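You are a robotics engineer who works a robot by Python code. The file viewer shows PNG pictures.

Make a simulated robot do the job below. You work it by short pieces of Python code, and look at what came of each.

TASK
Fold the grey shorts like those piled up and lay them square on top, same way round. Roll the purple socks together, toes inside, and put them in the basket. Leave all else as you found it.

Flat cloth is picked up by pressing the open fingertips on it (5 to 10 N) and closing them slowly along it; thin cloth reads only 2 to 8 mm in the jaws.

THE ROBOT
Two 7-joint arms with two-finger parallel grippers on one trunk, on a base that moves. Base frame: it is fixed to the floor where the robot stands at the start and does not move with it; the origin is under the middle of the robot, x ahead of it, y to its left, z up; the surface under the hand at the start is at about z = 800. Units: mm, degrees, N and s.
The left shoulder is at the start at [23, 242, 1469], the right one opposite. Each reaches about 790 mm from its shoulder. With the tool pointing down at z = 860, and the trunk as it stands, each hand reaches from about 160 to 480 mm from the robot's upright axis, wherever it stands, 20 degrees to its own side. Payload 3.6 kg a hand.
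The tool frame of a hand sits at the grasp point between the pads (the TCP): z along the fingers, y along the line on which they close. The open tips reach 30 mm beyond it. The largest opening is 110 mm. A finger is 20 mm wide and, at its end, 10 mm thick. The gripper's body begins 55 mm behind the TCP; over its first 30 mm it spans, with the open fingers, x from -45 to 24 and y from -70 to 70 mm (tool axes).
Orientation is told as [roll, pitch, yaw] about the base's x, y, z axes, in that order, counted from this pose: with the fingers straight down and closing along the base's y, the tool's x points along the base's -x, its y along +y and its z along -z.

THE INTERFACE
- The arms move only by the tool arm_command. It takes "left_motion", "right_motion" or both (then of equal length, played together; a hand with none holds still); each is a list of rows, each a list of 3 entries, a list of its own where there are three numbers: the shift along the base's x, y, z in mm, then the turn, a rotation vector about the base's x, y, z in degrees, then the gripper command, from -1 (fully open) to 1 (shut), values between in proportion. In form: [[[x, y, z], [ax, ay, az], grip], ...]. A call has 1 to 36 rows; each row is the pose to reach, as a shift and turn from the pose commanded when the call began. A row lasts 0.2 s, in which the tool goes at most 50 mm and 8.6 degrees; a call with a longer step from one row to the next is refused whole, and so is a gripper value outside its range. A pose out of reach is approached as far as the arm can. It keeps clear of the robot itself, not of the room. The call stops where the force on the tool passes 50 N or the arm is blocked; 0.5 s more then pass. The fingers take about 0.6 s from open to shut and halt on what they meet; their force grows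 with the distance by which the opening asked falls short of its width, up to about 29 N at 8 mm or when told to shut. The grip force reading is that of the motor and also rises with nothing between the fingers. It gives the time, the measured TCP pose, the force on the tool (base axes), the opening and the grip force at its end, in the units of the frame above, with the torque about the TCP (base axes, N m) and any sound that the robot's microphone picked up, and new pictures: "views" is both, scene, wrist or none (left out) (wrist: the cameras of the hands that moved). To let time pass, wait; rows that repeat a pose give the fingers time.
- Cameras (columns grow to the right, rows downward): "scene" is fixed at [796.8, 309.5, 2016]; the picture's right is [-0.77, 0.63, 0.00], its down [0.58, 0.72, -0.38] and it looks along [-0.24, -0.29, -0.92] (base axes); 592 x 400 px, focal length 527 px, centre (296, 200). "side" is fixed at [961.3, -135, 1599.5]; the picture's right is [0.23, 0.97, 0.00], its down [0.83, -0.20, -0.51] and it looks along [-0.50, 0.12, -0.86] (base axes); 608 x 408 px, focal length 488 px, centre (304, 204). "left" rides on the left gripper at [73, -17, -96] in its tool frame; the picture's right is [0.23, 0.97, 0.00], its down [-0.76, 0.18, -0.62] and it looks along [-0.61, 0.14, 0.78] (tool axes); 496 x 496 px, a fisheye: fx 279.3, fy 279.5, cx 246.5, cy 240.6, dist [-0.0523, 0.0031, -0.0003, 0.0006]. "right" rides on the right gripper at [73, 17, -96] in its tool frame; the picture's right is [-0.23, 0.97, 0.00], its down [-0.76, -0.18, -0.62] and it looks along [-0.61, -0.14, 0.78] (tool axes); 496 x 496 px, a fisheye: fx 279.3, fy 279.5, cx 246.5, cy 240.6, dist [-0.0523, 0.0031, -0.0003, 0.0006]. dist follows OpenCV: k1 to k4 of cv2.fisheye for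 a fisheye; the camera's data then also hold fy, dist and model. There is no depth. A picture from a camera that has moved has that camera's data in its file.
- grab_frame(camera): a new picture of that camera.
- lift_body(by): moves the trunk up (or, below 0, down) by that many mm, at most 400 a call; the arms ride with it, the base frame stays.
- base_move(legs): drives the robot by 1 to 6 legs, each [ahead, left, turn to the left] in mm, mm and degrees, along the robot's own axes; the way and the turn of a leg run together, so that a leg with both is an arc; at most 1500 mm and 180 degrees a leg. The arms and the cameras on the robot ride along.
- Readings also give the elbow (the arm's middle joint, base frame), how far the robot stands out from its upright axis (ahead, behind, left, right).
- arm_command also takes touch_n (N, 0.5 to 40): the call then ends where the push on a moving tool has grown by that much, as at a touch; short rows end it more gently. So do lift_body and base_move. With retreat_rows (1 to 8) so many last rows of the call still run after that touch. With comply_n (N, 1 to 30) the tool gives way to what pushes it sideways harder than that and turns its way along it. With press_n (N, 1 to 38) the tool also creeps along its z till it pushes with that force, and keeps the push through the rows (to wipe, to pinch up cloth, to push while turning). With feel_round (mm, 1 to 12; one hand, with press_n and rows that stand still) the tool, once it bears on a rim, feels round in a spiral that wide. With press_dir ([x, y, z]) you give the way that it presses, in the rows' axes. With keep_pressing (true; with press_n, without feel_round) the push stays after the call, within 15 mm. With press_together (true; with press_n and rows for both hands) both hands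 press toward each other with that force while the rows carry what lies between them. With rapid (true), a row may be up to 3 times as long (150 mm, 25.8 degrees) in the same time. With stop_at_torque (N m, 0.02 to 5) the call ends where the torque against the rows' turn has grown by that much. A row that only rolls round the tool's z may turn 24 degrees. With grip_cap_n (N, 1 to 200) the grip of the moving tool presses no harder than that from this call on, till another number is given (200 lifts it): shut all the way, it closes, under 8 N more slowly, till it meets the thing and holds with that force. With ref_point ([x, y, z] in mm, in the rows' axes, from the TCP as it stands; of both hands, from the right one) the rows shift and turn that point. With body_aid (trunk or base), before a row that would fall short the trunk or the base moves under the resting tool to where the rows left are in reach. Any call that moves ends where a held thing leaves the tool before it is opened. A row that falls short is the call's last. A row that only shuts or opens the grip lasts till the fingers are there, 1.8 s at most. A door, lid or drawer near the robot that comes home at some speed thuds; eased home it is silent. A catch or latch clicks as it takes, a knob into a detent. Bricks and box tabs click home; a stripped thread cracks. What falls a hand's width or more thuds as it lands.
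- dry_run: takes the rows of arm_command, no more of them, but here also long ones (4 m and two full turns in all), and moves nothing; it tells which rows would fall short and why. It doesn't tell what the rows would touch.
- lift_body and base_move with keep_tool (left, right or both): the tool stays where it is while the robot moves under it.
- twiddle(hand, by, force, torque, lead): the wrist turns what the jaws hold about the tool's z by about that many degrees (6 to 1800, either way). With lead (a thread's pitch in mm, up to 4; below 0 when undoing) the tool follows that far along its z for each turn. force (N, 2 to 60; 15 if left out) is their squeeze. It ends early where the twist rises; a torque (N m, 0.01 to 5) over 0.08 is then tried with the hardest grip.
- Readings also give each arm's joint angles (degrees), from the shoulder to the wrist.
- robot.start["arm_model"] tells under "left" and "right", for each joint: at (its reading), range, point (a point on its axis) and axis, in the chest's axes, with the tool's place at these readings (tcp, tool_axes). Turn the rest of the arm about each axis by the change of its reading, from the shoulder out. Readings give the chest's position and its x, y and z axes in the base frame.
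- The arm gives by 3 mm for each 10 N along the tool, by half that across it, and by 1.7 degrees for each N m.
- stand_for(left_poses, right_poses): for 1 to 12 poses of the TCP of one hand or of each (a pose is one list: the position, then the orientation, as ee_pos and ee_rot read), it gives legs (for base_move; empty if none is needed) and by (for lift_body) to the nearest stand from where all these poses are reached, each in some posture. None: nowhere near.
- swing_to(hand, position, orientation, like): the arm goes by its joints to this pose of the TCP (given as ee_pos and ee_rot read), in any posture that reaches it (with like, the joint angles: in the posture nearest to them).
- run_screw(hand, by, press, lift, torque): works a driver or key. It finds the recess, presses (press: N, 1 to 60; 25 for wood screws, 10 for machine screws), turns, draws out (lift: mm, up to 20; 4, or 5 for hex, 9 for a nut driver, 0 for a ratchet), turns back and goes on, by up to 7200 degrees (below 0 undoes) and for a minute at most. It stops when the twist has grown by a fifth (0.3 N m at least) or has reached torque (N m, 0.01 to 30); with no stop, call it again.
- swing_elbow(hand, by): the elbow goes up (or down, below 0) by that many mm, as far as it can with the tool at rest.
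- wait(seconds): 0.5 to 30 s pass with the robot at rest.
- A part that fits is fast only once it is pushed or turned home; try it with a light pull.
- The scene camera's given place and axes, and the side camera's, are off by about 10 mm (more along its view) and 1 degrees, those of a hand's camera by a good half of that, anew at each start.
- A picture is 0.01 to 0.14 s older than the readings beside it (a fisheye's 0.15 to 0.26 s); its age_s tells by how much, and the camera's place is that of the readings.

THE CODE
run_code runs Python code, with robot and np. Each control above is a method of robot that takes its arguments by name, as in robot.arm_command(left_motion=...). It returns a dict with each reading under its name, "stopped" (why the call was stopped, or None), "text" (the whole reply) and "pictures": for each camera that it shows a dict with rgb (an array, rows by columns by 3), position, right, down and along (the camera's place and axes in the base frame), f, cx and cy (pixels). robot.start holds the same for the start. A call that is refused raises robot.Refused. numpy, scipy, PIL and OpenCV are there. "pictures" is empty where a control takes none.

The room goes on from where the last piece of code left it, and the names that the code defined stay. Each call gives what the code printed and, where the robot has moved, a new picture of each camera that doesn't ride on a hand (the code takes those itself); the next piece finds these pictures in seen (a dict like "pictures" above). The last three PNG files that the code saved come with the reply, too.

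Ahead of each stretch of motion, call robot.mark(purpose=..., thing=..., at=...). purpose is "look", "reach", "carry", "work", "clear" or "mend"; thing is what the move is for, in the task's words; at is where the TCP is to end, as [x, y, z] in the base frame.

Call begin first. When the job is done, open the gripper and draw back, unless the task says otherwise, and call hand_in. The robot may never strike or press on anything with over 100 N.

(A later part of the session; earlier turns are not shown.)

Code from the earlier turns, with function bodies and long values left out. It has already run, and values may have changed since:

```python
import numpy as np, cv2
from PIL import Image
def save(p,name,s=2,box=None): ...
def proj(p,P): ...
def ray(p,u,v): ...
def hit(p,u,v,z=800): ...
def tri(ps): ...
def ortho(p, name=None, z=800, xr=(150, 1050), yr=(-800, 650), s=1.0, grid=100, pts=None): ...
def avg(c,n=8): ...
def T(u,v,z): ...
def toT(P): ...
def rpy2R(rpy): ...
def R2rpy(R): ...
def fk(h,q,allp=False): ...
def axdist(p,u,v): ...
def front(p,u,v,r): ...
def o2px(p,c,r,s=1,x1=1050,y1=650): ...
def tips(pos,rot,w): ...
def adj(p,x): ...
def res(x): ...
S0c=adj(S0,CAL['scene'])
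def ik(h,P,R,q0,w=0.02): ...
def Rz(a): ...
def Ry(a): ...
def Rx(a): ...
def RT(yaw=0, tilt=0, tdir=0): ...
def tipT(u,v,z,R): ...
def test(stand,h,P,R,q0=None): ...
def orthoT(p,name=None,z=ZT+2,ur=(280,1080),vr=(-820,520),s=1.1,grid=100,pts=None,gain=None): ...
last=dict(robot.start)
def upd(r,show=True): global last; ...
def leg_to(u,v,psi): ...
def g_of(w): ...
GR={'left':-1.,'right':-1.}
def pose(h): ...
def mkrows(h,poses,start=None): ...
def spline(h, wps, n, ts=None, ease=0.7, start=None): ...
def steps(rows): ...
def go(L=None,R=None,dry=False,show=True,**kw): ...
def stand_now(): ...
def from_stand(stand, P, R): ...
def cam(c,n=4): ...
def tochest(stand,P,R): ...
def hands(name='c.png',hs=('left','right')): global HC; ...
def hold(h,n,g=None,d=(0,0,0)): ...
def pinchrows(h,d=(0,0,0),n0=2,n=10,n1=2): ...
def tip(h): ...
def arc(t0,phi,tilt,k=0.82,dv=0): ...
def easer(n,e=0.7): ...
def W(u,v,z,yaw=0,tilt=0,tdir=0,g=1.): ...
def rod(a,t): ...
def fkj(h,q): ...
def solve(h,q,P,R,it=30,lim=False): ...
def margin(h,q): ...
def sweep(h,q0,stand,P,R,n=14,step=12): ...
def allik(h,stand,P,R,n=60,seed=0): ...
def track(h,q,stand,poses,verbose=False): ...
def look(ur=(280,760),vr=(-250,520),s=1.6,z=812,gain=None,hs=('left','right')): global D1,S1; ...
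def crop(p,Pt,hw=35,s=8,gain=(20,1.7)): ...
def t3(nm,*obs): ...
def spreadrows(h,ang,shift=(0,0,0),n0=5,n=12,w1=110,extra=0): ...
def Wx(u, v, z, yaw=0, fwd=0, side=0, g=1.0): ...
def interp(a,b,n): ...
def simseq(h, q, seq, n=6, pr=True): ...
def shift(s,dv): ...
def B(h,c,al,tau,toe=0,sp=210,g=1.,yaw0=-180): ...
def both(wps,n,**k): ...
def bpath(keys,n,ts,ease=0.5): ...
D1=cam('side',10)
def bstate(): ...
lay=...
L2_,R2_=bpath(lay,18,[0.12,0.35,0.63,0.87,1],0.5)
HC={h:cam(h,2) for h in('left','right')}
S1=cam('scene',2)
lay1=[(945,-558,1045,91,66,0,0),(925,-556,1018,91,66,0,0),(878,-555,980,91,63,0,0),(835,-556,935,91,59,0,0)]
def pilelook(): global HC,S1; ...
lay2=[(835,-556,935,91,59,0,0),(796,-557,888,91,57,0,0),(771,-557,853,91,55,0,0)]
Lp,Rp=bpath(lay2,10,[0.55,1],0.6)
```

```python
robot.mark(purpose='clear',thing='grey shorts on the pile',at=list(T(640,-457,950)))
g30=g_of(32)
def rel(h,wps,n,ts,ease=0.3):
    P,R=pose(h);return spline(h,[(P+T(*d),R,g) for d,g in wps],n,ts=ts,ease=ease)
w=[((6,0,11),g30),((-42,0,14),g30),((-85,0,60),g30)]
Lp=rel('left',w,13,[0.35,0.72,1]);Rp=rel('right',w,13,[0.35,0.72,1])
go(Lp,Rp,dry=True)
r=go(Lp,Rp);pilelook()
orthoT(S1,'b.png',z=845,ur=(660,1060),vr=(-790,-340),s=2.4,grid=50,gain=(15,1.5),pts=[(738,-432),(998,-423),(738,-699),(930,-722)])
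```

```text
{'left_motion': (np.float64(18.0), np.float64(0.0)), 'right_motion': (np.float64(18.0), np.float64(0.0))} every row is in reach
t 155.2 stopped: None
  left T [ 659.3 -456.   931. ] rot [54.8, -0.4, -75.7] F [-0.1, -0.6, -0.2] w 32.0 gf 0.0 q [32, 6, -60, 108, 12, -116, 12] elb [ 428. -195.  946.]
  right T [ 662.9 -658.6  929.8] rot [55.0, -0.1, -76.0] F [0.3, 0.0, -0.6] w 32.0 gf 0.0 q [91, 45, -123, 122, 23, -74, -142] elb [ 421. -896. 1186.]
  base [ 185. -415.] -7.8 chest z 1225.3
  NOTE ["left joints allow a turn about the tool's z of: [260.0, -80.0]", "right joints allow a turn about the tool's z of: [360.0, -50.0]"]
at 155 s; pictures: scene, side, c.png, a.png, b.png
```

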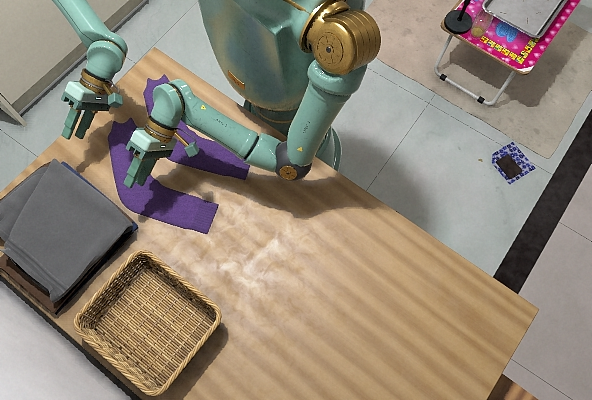

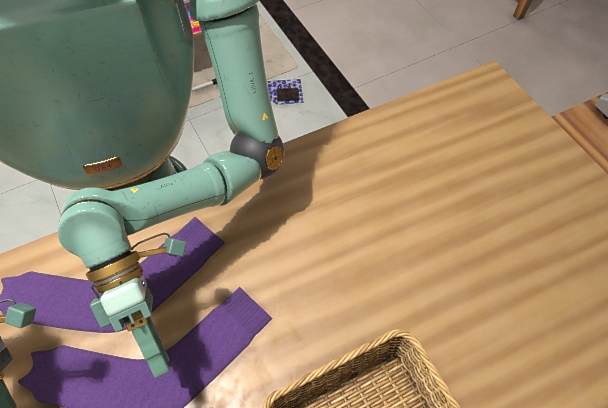

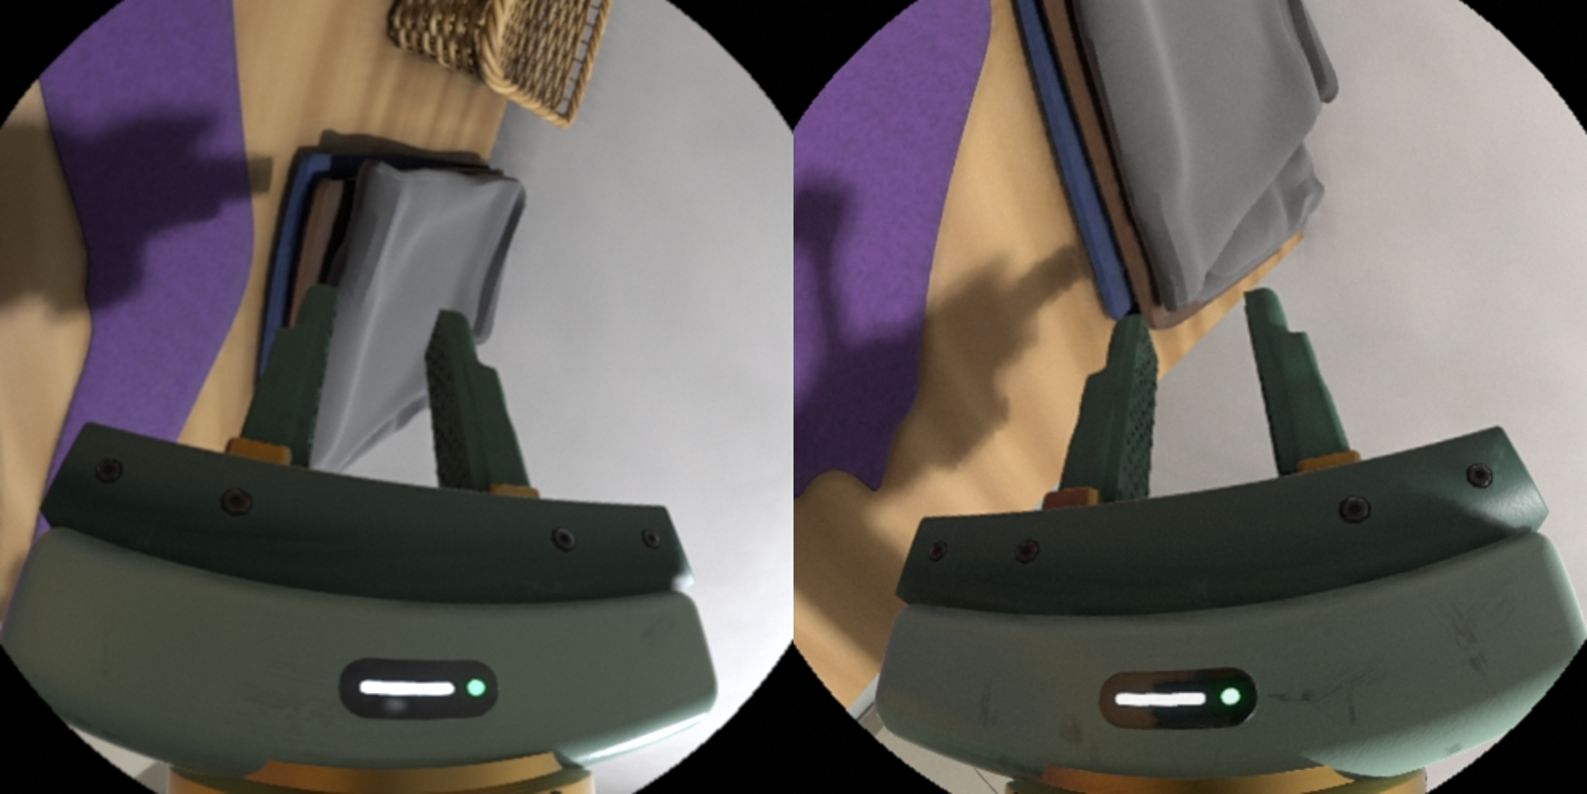

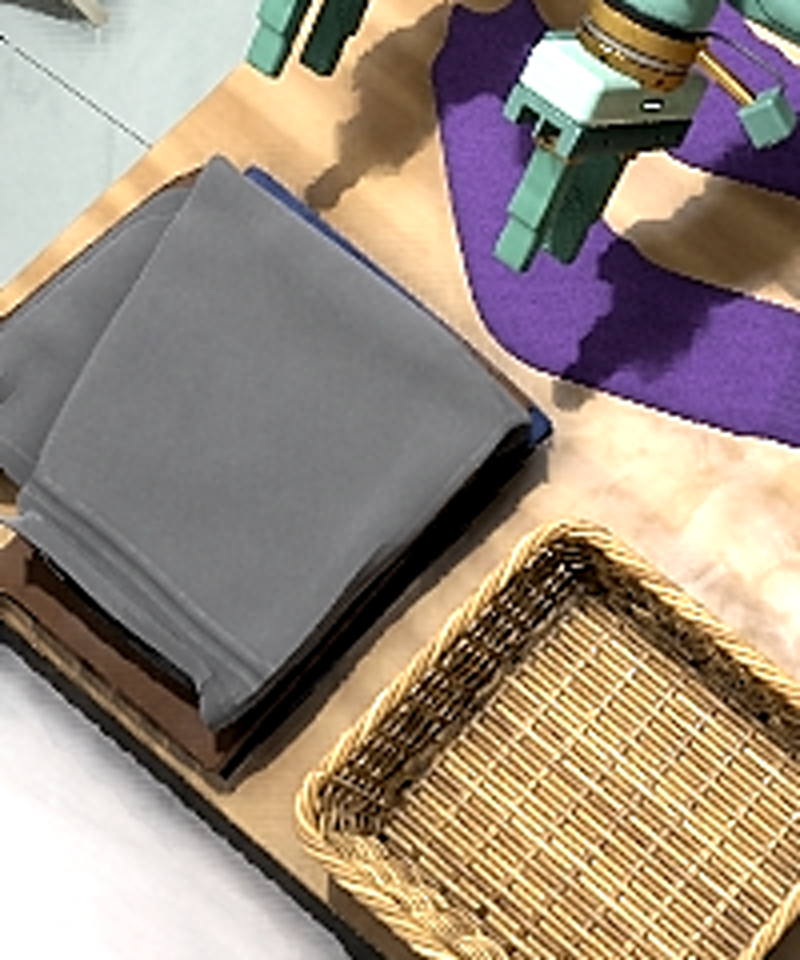

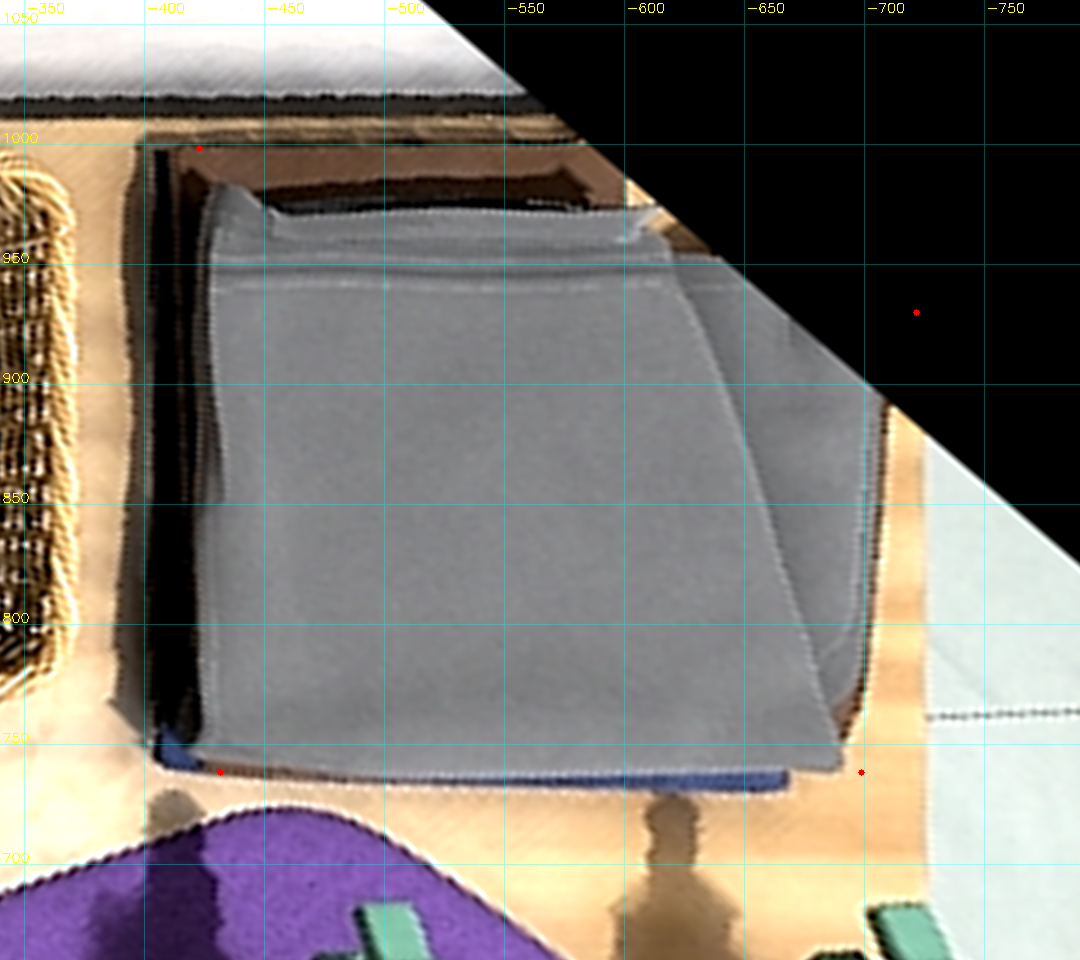

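```python
L4=cam('left',6);R4=cam('right',6)
Image.fromarray(np.hstack([crop(L4,(900,-500,850),80,5),crop(R4,(900,-640,850),80,5)])).save('a.png')
t3('wb right end',(L4,488/1.6,342/1.6),(R4,(1332-793.6)/1.6,100/1.6))
t3('wb left end',(L4,523/1.6,182/1.6),(S1,52,301))
t3('near left',(L4,372/1.6,162/1.6),(S1,132,226))
t3('near right',(R4,(1190-793.6)/1.6,308/1.6),(S1,54,159.5))
```

```text
wb right end [ 996. -609.  870.] [0.9 0.9]
wb left end [ 982. -431.  849.] [0.7 0.7]
near left [ 749. -419.  843.] [1.3 1.3]
near right [ 742. -685.  862.] [7.2 7.2]
at 155 s; pictures: a.png
```

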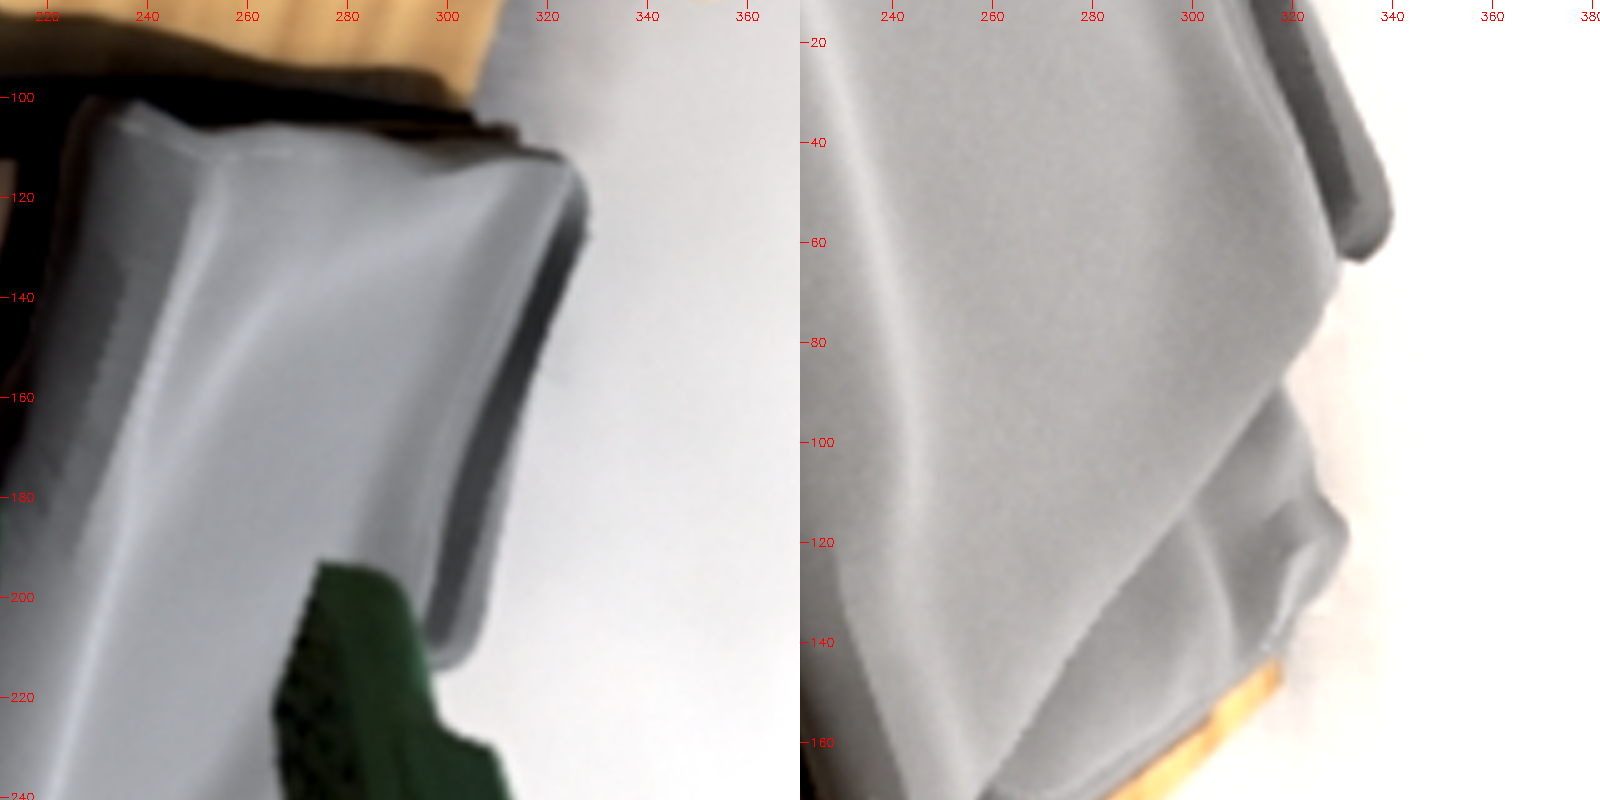

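```python
def sockmask(im):
    a=im.astype(float);return ((a[...,2]-a[...,1]>22)&(a[...,0]-a[...,1]>8)).astype(np.uint8)
def outlines(p,z=807,ur=(330,760),vr=(-760,-220),s=2):
    im=orthoT(p,None,z=z,ur=ur,vr=vr,s=s,grid=0);m=cv2.morphologyEx(sockmask(im),cv2.MORPH_OPEN,np.ones((3,3)))
    cs,_=cv2.findContours(m,cv2.RETR_EXTERNAL,cv2.CHAIN_APPROX_NONE)
    return [np.c_[ur[1]-c[:,0,1]/s,vr[1]-c[:,0,0]/s] for c in cs if len(c)>150]
oA,oB=sorted(outlines(S0c),key=lambda c:c[:,0].mean())
from scipy.spatial import cKDTree
X=oB-oB.mean(0)+oA.mean(0);tr_=cKDTree(oA)
for i in range(40):
    Y=oA[tr_.query(X)[1]];a=oB-oB.mean(0);b=Y-Y.mean(0);ang=np.arctan2((a[:,0]*b[:,1]-a[:,1]*b[:,0]).sum(),(a*b).sum())
    R2=np.array([[np.cos(ang),-np.sin(ang)],[np.sin(ang),np.cos(ang)]]);X=a@R2.T+Y.mean(0)
print('rot',np.degrees(ang),'rms',np.sqrt((tr_.query(X)[0]**2).mean()))
cB,cA=oB.mean(0),Y.mean(0)
def BtoA(p): return R2@(np.array(p)-cB)+cA
print(BtoA([614,-293.5]),BtoA([560,-650]))
sS=(60,-480,-5,1225);sn=stand_now();cur={h:pose(h)+(1.,) for h in ('left','right')}
def carried(h,stand):
    P,R=pose(h);p,r,Rc,o=tochest(stand_now(),P,R);_,_,Rc2,o2=tochest(stand,P,R);return (Rc2@p+o2,Rc2@r,1.)
simseq('left',last['left_joint angles'],[(sS,carried('left',sS)),(sS,W(616,-299,850,-158)),(sS,W(616,-299,806,-158)),(sS,W(455,-325,840,-156))])
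simseq('right',last['right_joint angles'],[(sS,carried('right',sS)),(sS,W(563,-645,850,-213)),(sS,W(563,-645,806,-213)),(sS,W(415,-660,840,-211))]);
```

```text
rot 1.9918803561396936 rms 0.3366203900994434
[ 449.28620404 -313.71167873] [ 407.71001285 -671.87319303]
    left (31, [61, 33, -61, 80, 97, -112, -77], [391, -117, 1075])
    left (53, [57, 30, -61, 75, 90, -106, -83], [384, -128, 1056])
    left (26, [51, 45, -68, 118, 95, -115, -47], [339, -60, 1058])
    right (26, [71, 25, -80, 82, 100, -104, -63], [363, -852, 1102])
    right (46, [67, 23, -80, 77, 94, -98, -68], [357, -841, 1080])
    right (26, [65, 41, -86, 118, 94, -104, -44], [305, -926, 1092])
at 155 s; pictures: none, as the robot has not moved
```

```python
robot.mark(purpose='reach',thing='far purple sock: cuff and toe',at=list(T(616,-298,833)))
r=upd(robot.base_move(legs=[leg_to(*sS[:3])]))
g46,g56=g_of(46),g_of(56)
Lp=spline('left',[W(600,-330,895,-140,14,0,g46),W(616,-298,848,-160,3,-70,g46)],20,ts=[0.7,1],ease=0.4)
Rp=spline('right',[W(565,-660,895,-175,14,0,g56),W(562,-647,848,-214,3,56,g56)],20,ts=[0.7,1],ease=0.4)
go(Lp,Rp,dry=True)
```

```text
t 157.0 stopped: None
  left T [ 534.7 -498.5  931. ] rot [54.8, -0.4, -72.9] F [0.3, -0.8, -0.2] w 32.0 gf 0.1 q [32, 6, -60, 108, 12, -116, 12] elb [ 291. -250.  946.]
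  right T [ 547.4 -701.1  929.7] rot [55.1, 0.0, -73.3] F [0.4, 0.0, -0.4] w 32.0 gf 0.0 q [91, 45, -123, 122, 23, -74, -142] elb [ 318. -949. 1186.]
  base [  63. -479.] -5.1 chest z 1225.3
{'left_motion': (np.float64(15.3), np.float64(5.6)), 'right_motion': (np.float64(8.9), np.float64(8.1))} every row is in reach
at 157 s; pictures: scene, side
```

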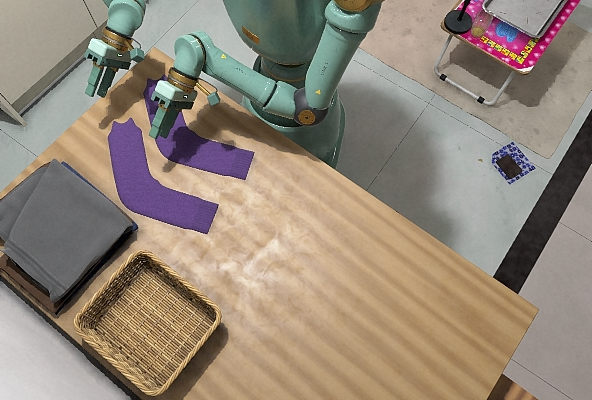

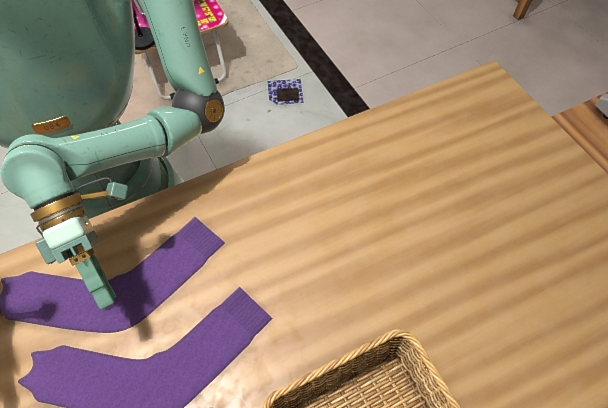

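```python
r=go(Lp,Rp);hands()
def fingers(h):
    P,R=pose(h);w=last[h+'_grip_width'];return [toT(P+R@np.array([x,s*w/2,30]))[:2] for s in(-1,1) for x in(-10,10)]
a=orthoT(HC['left'],None,z=807,ur=(540,700),vr=(-380,-230),s=4,grid=50,pts=fingers('left'));b=orthoT(HC['right'],None,z=807,ur=(490,650),vr=(-720,-570),s=4,grid=50,pts=fingers('right'))
Image.fromarray(np.hstack([a,b])).save('a.png')
```

```text
t 161.6 stopped: None
  left T [ 616.  -297.   877.8] rot [2.9, 0.0, -147.0] F [-0.1, -0.2, 0.1] w 44.2 gf 0.1 q [48, 24, -35, 81, 88, -127, -82] elb [ 363. -149. 1019.]
  right T [ 561.6 -648.4  877.2] rot [-3.1, -0.1, 158.9] F [-0.1, 0.1, -0.1] w 56.0 gf 0.0 q [89, 26, -107, 84, 106, -77, -69] elb [ 380. -861. 1175.]
  base [  63. -479.] -5.1 chest z 1225.5
  NOTE ["left joints allow a turn about the tool's z of: [90.0, -290.0]", "right joints allow a turn about the tool's z of: [260.0, -100.0]"]
at 162 s; pictures: scene, side, c.png, a.png
```

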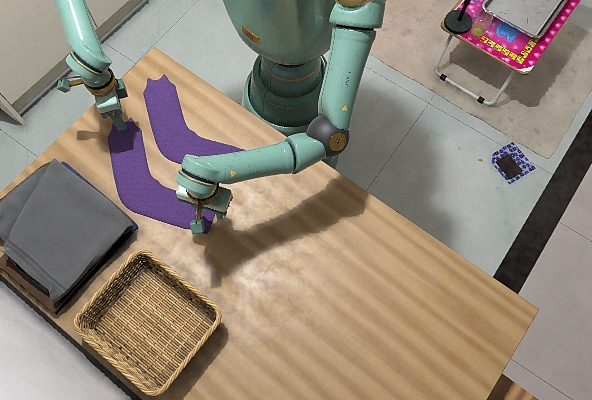

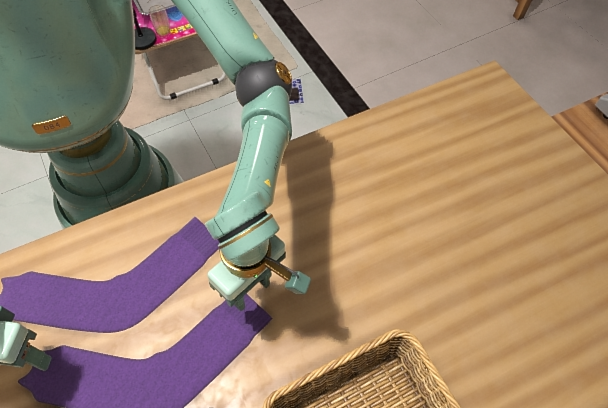

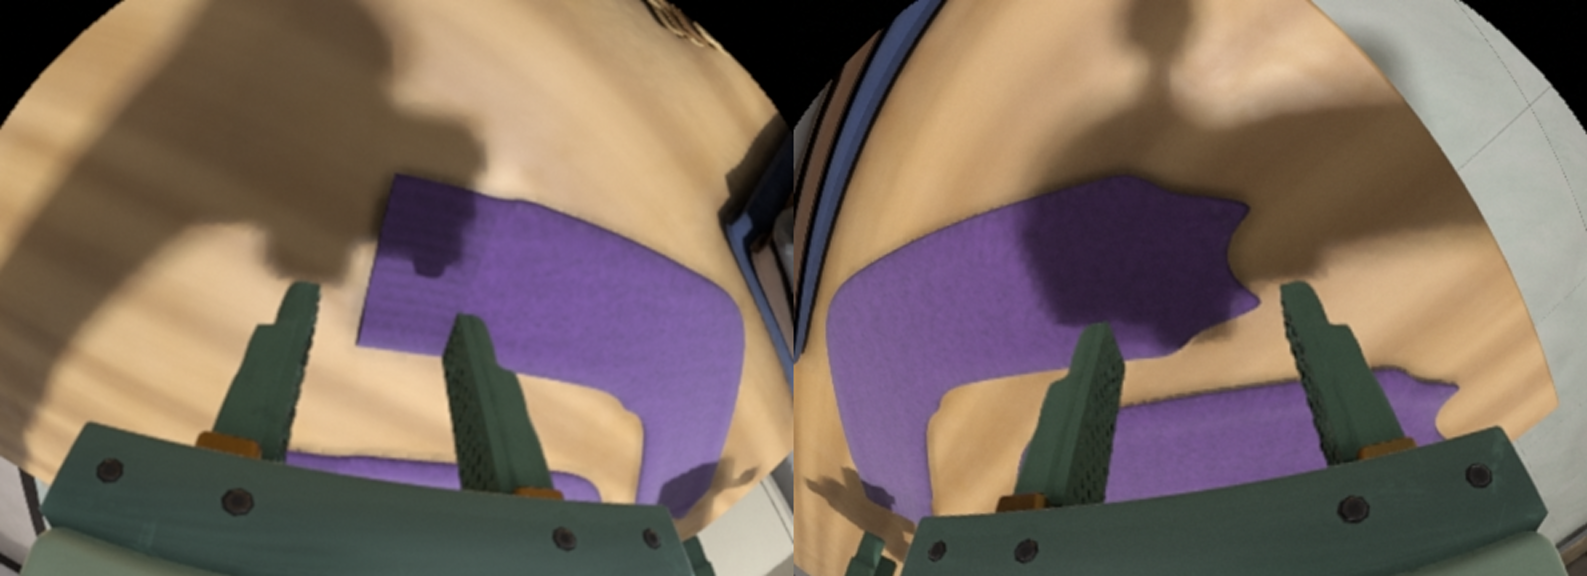

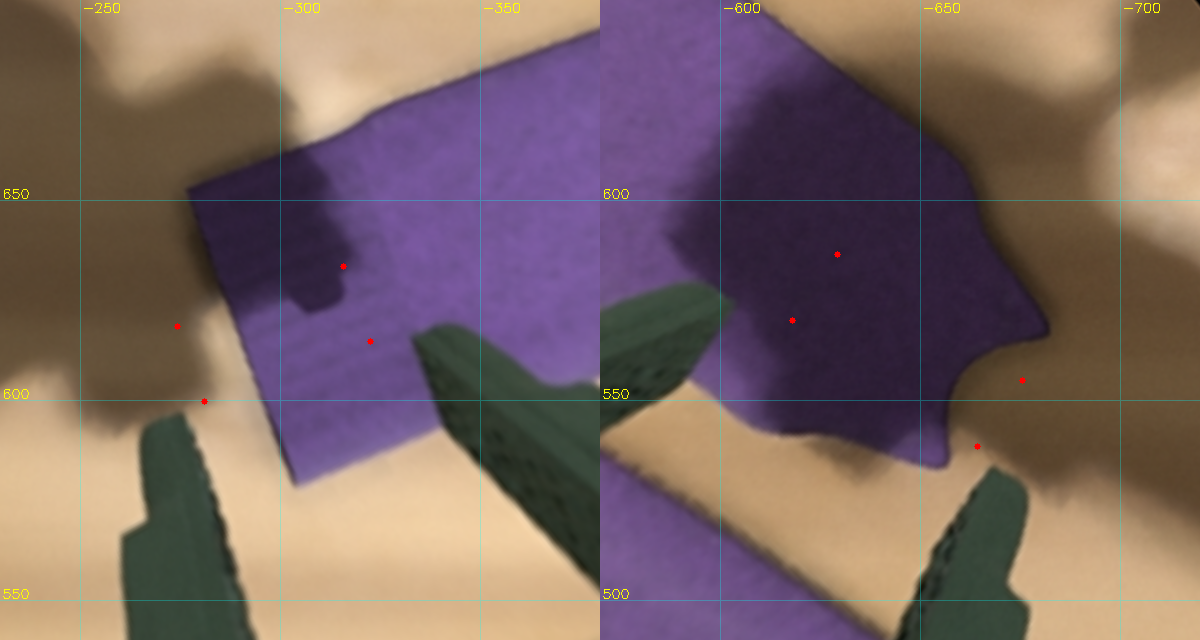

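```python
Lp=spline('left',[W(616,-297,812,-160,3,-70,g46)],5);Rp=spline('right',[W(559,-654,812,-214,3,56,g56)],5)
r=go(Lp+[Lp[-1]]*3,Rp+[Rp[-1]]*3,press_n=6,press_dir=[0,0,-1]);hands('b.png')
robot.mark(purpose='work',thing='far purple sock: pinch cuff and toe',at=list(T(622,-316,833)))
eL=np.array([0.34,-0.94,0]);eR=np.array([0.56,0.83,0])
r=go(pinchrows('left',eL*19,1,9),pinchrows('right',eR*25,1,9),press_n=6,press_dir=[0,0,-1]);hands()
print(tip('left'),tip('right'))
```

```text
t 163.4 stopped: None
  left T [ 615.  -294.8  831.9] rot [2.7, 0.1, -147.0] F [-1.6, 0.1, 7.3] w 44.2 gf 1.0 q [45, 23, -36, 75, 79, -117, -90] elb [ 354. -156. 1007.]
  right T [ 558.6 -654.4  832.8] rot [-2.7, 0.0, 159.5] F [0.0, -0.5, 6.0] w 56.0 gf 0.2 q [83, 25, -108, 80, 102, -74, -72] elb [ 377. -855. 1147.]
  base [  63. -479.] -5.1 chest z 1225.6
  NOTE ["left joints allow a turn about the tool's z of: [80.0, -300.0]", "right joints allow a turn about the tool's z of: [260.0, -100.0]"]
t 166.0 stopped: None
  left T [ 621.6 -312.6  832.6] rot [3.3, 0.3, -146.8] F [-0.7, 0.7, 5.5] w 2.6 gf 28.7 q [46, 20, -37, 73, 78, -116, -90] elb [ 361. -169. 1009.]
  right T [ 572.1 -634.6  833. ] rot [-3.2, 0.3, 159.6] F [-0.2, -1.6, 6.0] w 2.6 gf 28.7 q [83, 21, -106, 75, 103, -74, -73] elb [ 384. -834. 1143.]
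  base [  63. -479.] -5.1 chest z 1225.6
  NOTE ["left joints allow a turn about the tool's z of: [80.0, -300.0]", "right joints allow a turn about the tool's z of: [260.0, -100.0]"]
[ 622.36053316 -314.19459669  802.65015605] [ 573.11573475 -633.26252857  803.04718767]
at 166 s; pictures: scene, side, b.png, c.png
```

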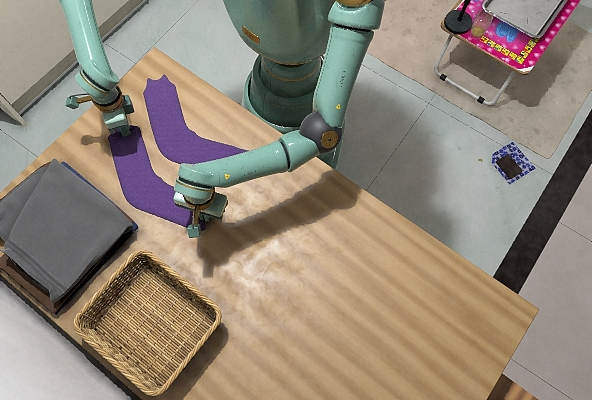

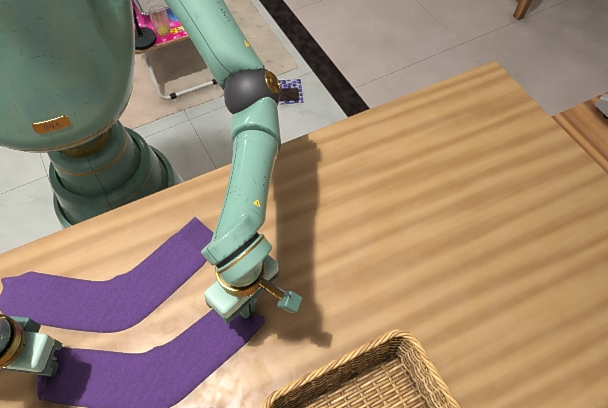

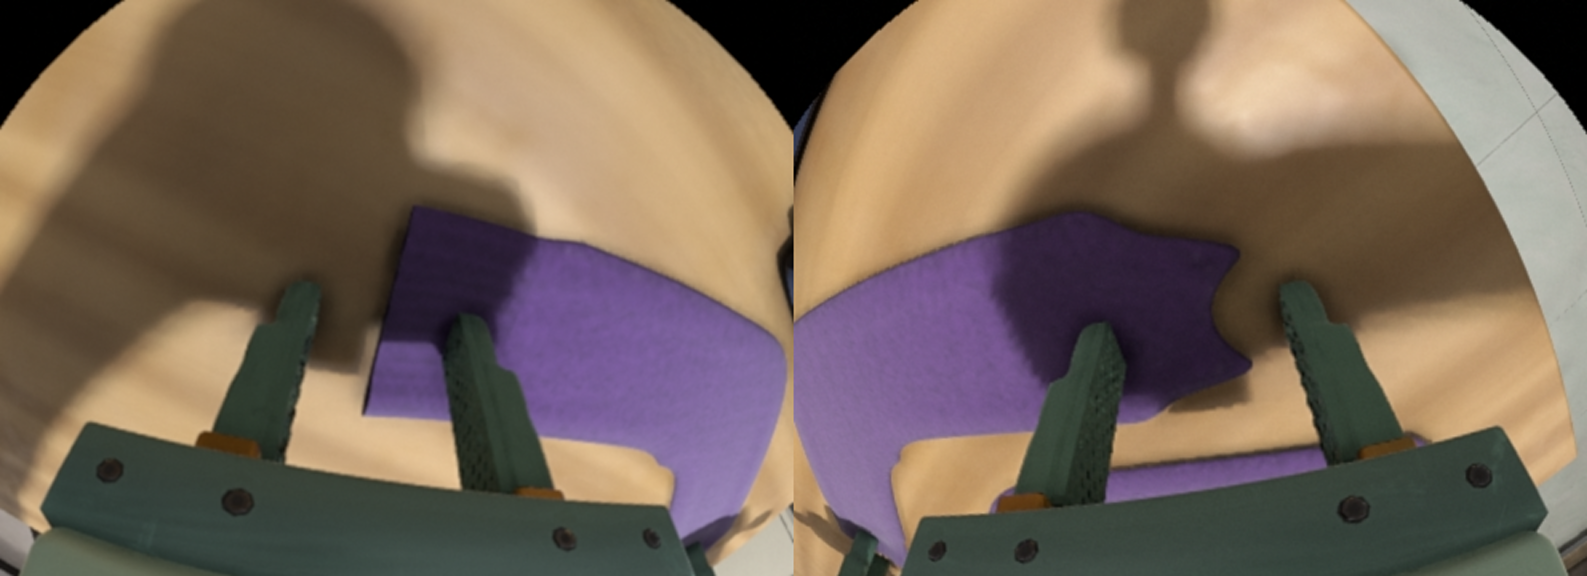

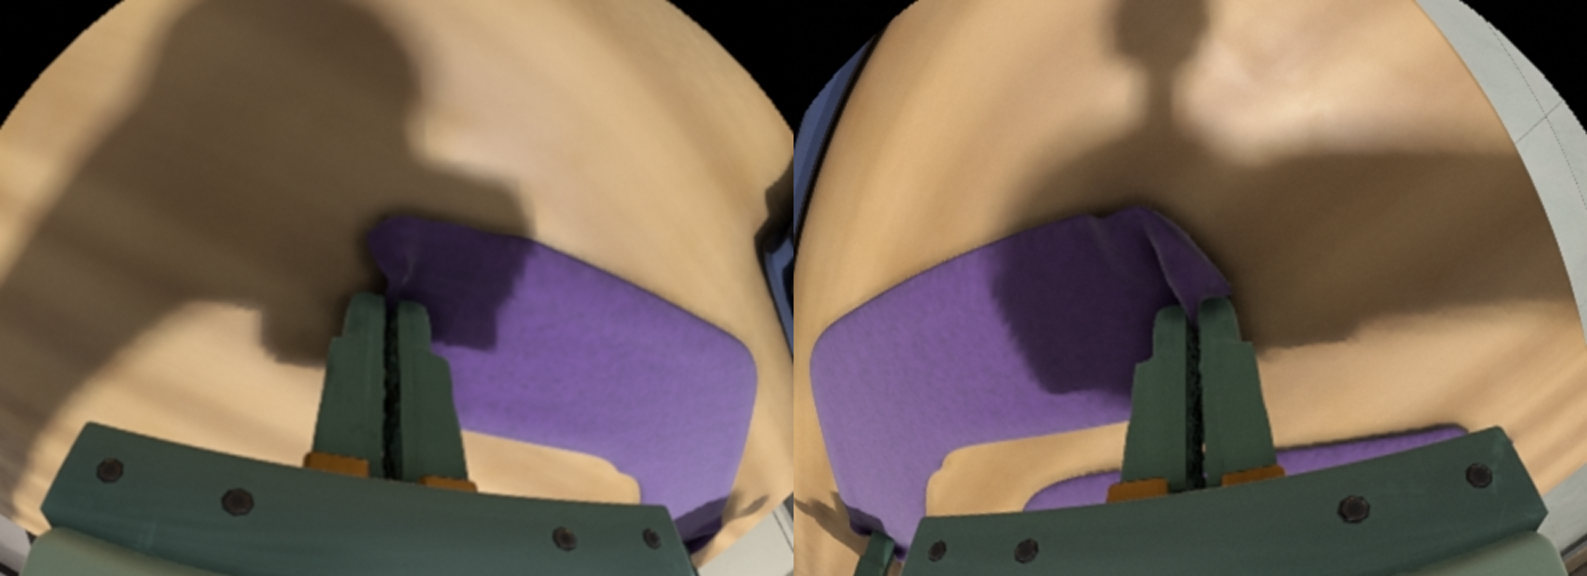

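```python
tl,tr=tip('left'),tip('right');al_,ar_=BtoA(tl[:2]),BtoA(tr[:2]);print(al_,ar_)
robot.mark(purpose='carry',thing='far purple sock: onto the near sock',at=list(T(*al_,845)))
def mix(a,b,s): return a[:2]*(1-s)+b*s
Lp=spline('left',[W(*mix(tl,al_,0.15),835,-160,3,-70),W(*mix(tl,al_,0.8),838,-158,3,-68),W(*al_,818,-158,3,-68)],14,ts=[0.22,0.78,1])
Rp=spline('right',[W(*mix(tr,ar_,0.15),835,-214,3,56),W(*mix(tr,ar_,0.8),838,-212,3,58),W(*ar_,818,-212,3,58)],14,ts=[0.22,0.78,1])
go(Lp,Rp,dry=True)
r=go(Lp,Rp)
def slook(z=810,hs=('left','right')):
    global S1,D1
    S1=cam('scene',4);D1=cam('side',4)
    a=[orthoT(p,None,z=z,ur=(340,640),vr=(-740,-250),s=2.6,grid=50,gain=(10,1.5),pts=oA[::25]) for p in(S1,D1)]
    Image.fromarray(np.vstack(a)).save('a.png')
    if hs: hands(hs=hs)
slook()
```

```text
[ 458.36098551 -334.10317667] [ 420.23606375 -654.68996002]
{'left_motion': (np.float64(20.4), np.float64(0.5)), 'right_motion': (np.float64(19.0), np.float64(0.5))} every row is in reach
t 169.4 stopped: None
  left T [ 457.2 -332.3  845.4] rot [2.8, -0.4, -145.2] F [0.0, -0.6, 0.3] w 2.6 gf 28.2 q [28, 33, -42, 115, 88, -130, -56] elb [ 278. -102.  977.]
  right T [ 419.1 -655.8  845.5] rot [-3.0, -0.3, 160.7] F [0.2, 0.3, -0.1] w 2.6 gf 29.2 q [86, 38, -114, 116, 87, -75, -46] elb [ 342. -915. 1160.]
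  base [  63. -479.] -5.1 chest z 1225.1
  NOTE ["left joints allow a turn about the tool's z of: [110.0, -230.0]", "right joints allow a turn about the tool's z of: [210.0, -120.0]"]
at 169 s; pictures: scene, side, a.png, c.png
```

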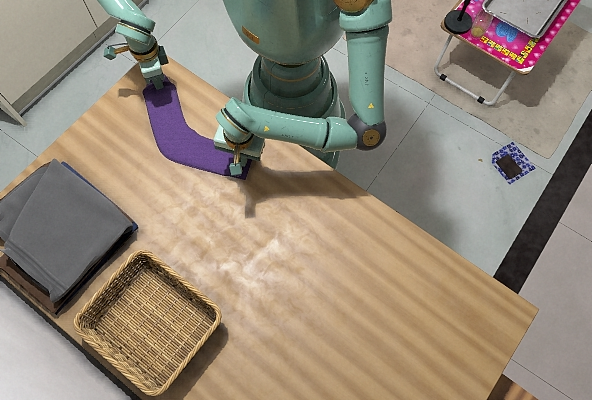

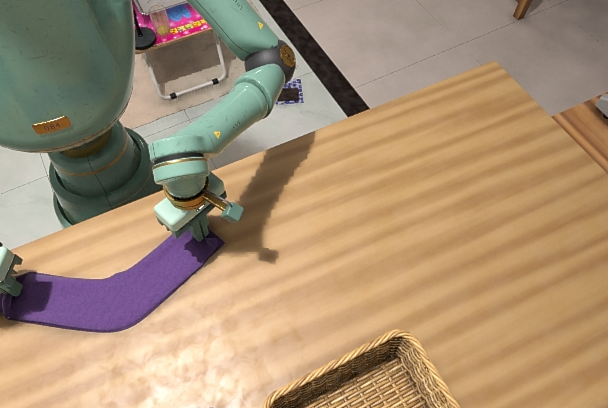

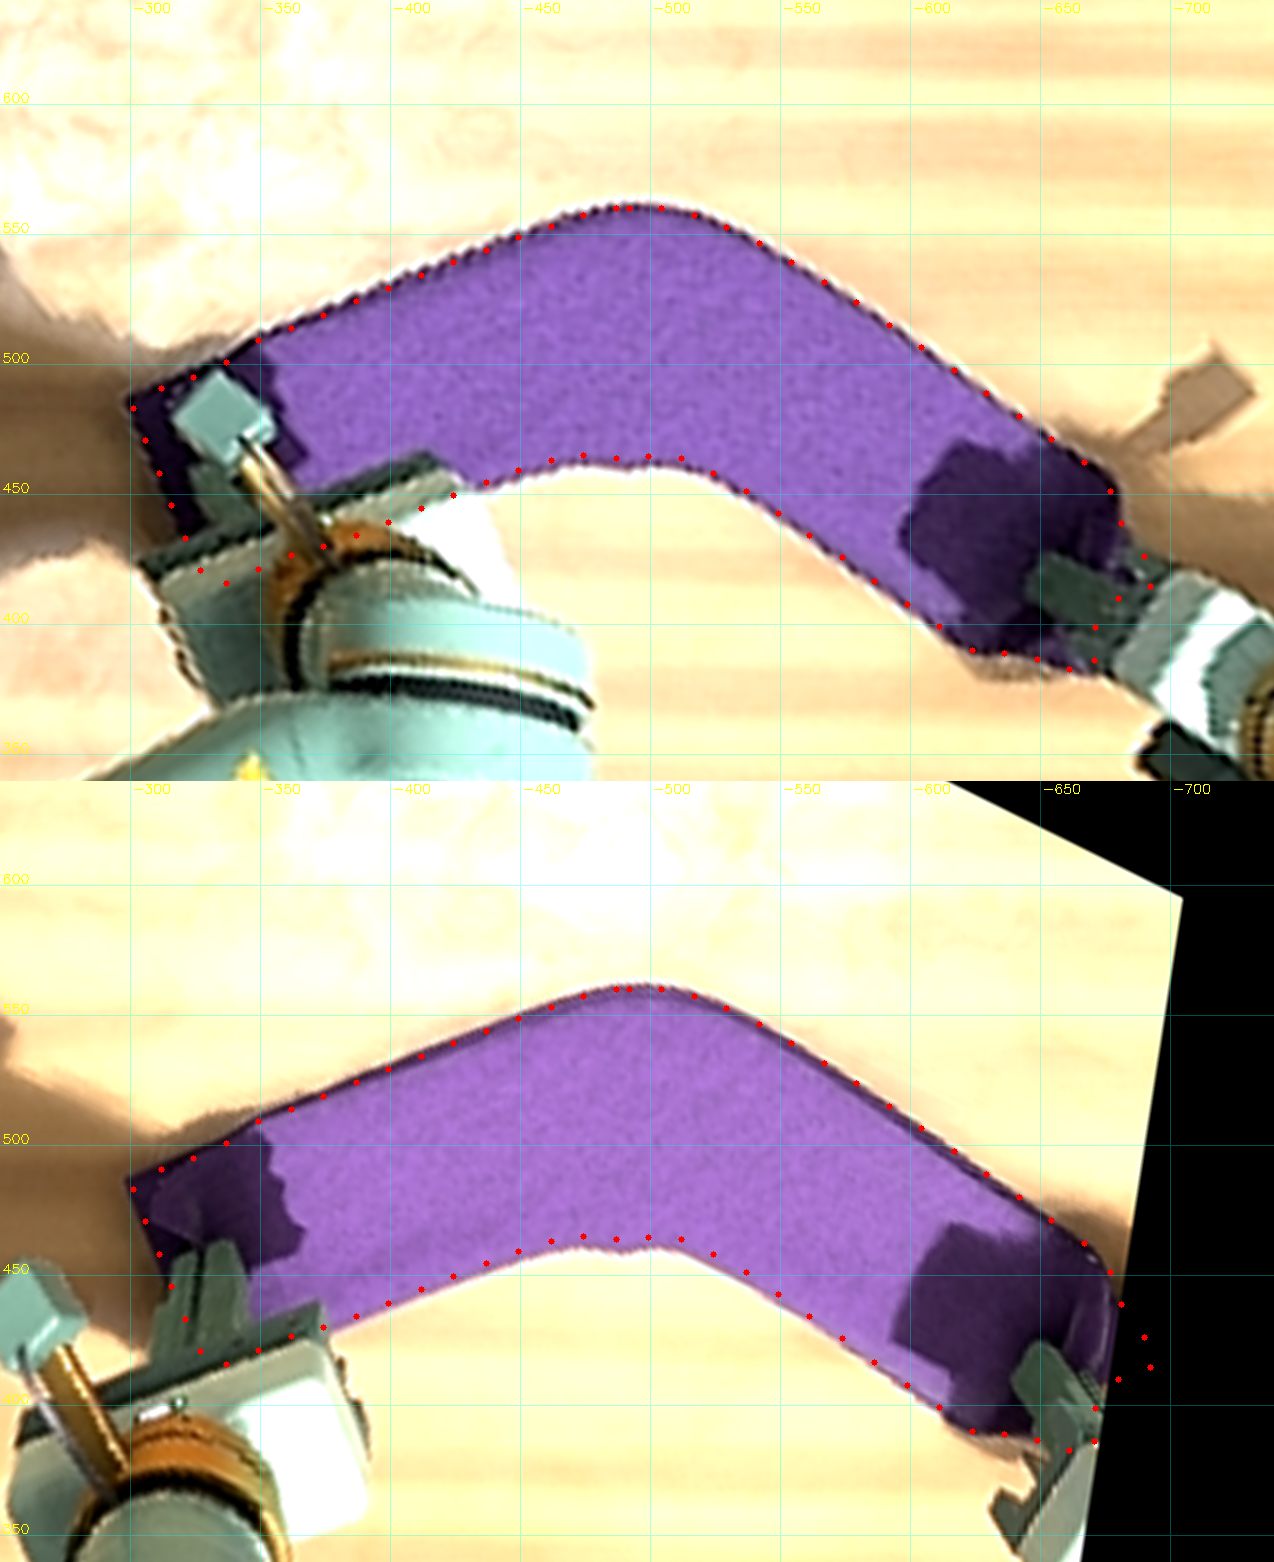

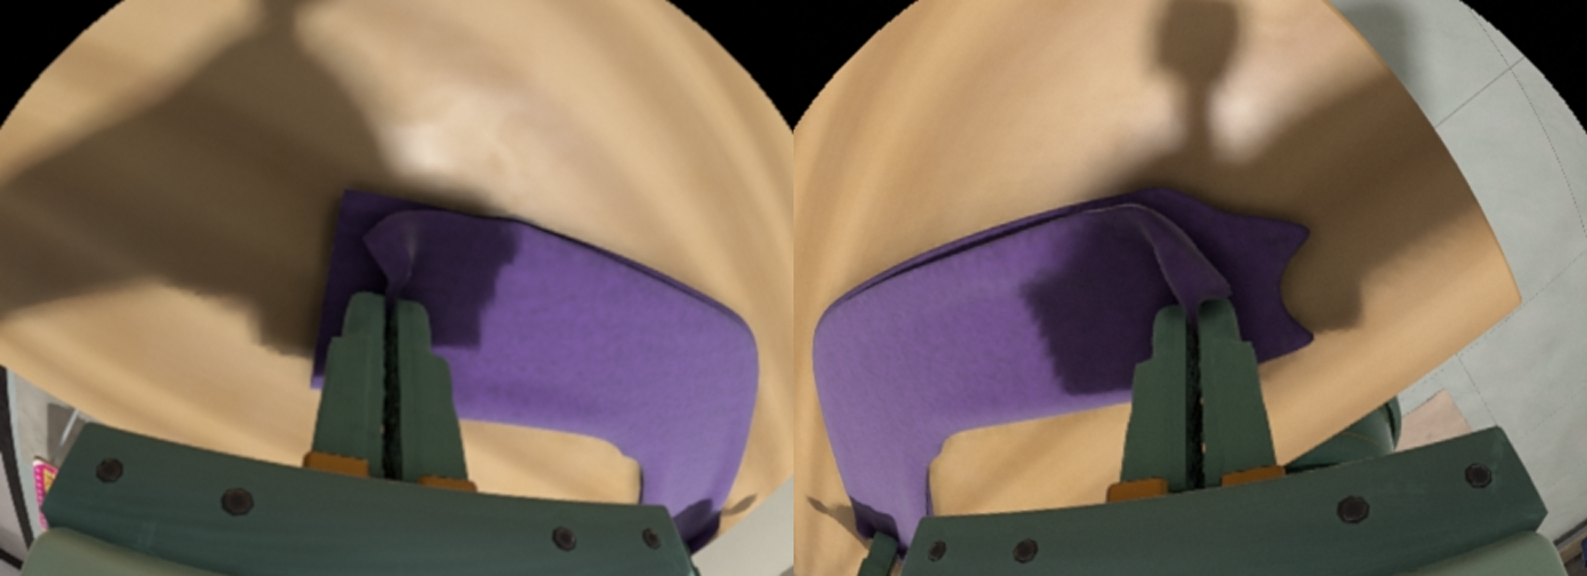

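```python
robot.mark(purpose='clear',thing='purple socks: smooth the pinched ends',at=list(T(405,-678,880)))
r=go(spreadrows('left',112,(0,0,-7),n0=3,n=7,w1=46),spreadrows('right',-122,(0,0,-7),n0=3,n=7,w1=62),press_n=2.5,press_dir=[0,0,-1])
hands('b.png')
r=go(rel('left',[((0,0,40),GR['left'])],4,[1],0.7),rel('right',[((0,0,40),GR['right'])],4,[1],0.7))
slook()
```

```text
t 171.9 stopped: None
  left T [ 449.  -311.2  835.1] rot [2.9, -0.5, -145.1] F [-0.2, -0.6, 0.6] w 45.8 gf 0.4 q [24, 36, -40, 117, 86, -126, -60] elb [262. -84. 980.]
  right T [ 403.3 -681.3  833.8] rot [-3.1, -0.4, 160.7] F [0.2, 0.7, 1.3] w 62.7 gf 0.6 q [84, 43, -116, 118, 83, -74, -48] elb [ 323. -937. 1156.]
  base [  63. -479.] -5.1 chest z 1225.1
  NOTE ["left joints allow a turn about the tool's z of: [110.0, -230.0]", "right joints allow a turn about the tool's z of: [220.0, -120.0]"]
t 173.2 stopped: None
  left T [ 448.6 -311.1  874.8] rot [2.8, -0.5, -145.1] F [-0.4, -0.1, 0.1] w 45.8 gf 0.0 q [30, 39, -42, 121, 96, -132, -51] elb [ 283.  -72. 1000.]
  right T [ 402.6 -681.7  873.9] rot [-3.0, -0.4, 160.8] F [-0.1, 0.0, -0.1] w 62.4 gf 0.1 q [89, 44, -115, 123, 89, -77, -46] elb [ 321. -944. 1180.]
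  base [  63. -479.] -5.1 chest z 1225.1
  NOTE ["left joints allow a turn about the tool's z of: [120.0, -220.0]", "right joints allow a turn about the tool's z of: [210.0, -120.0]"]
at 173 s; pictures: scene, side, b.png, a.png, c.png
```

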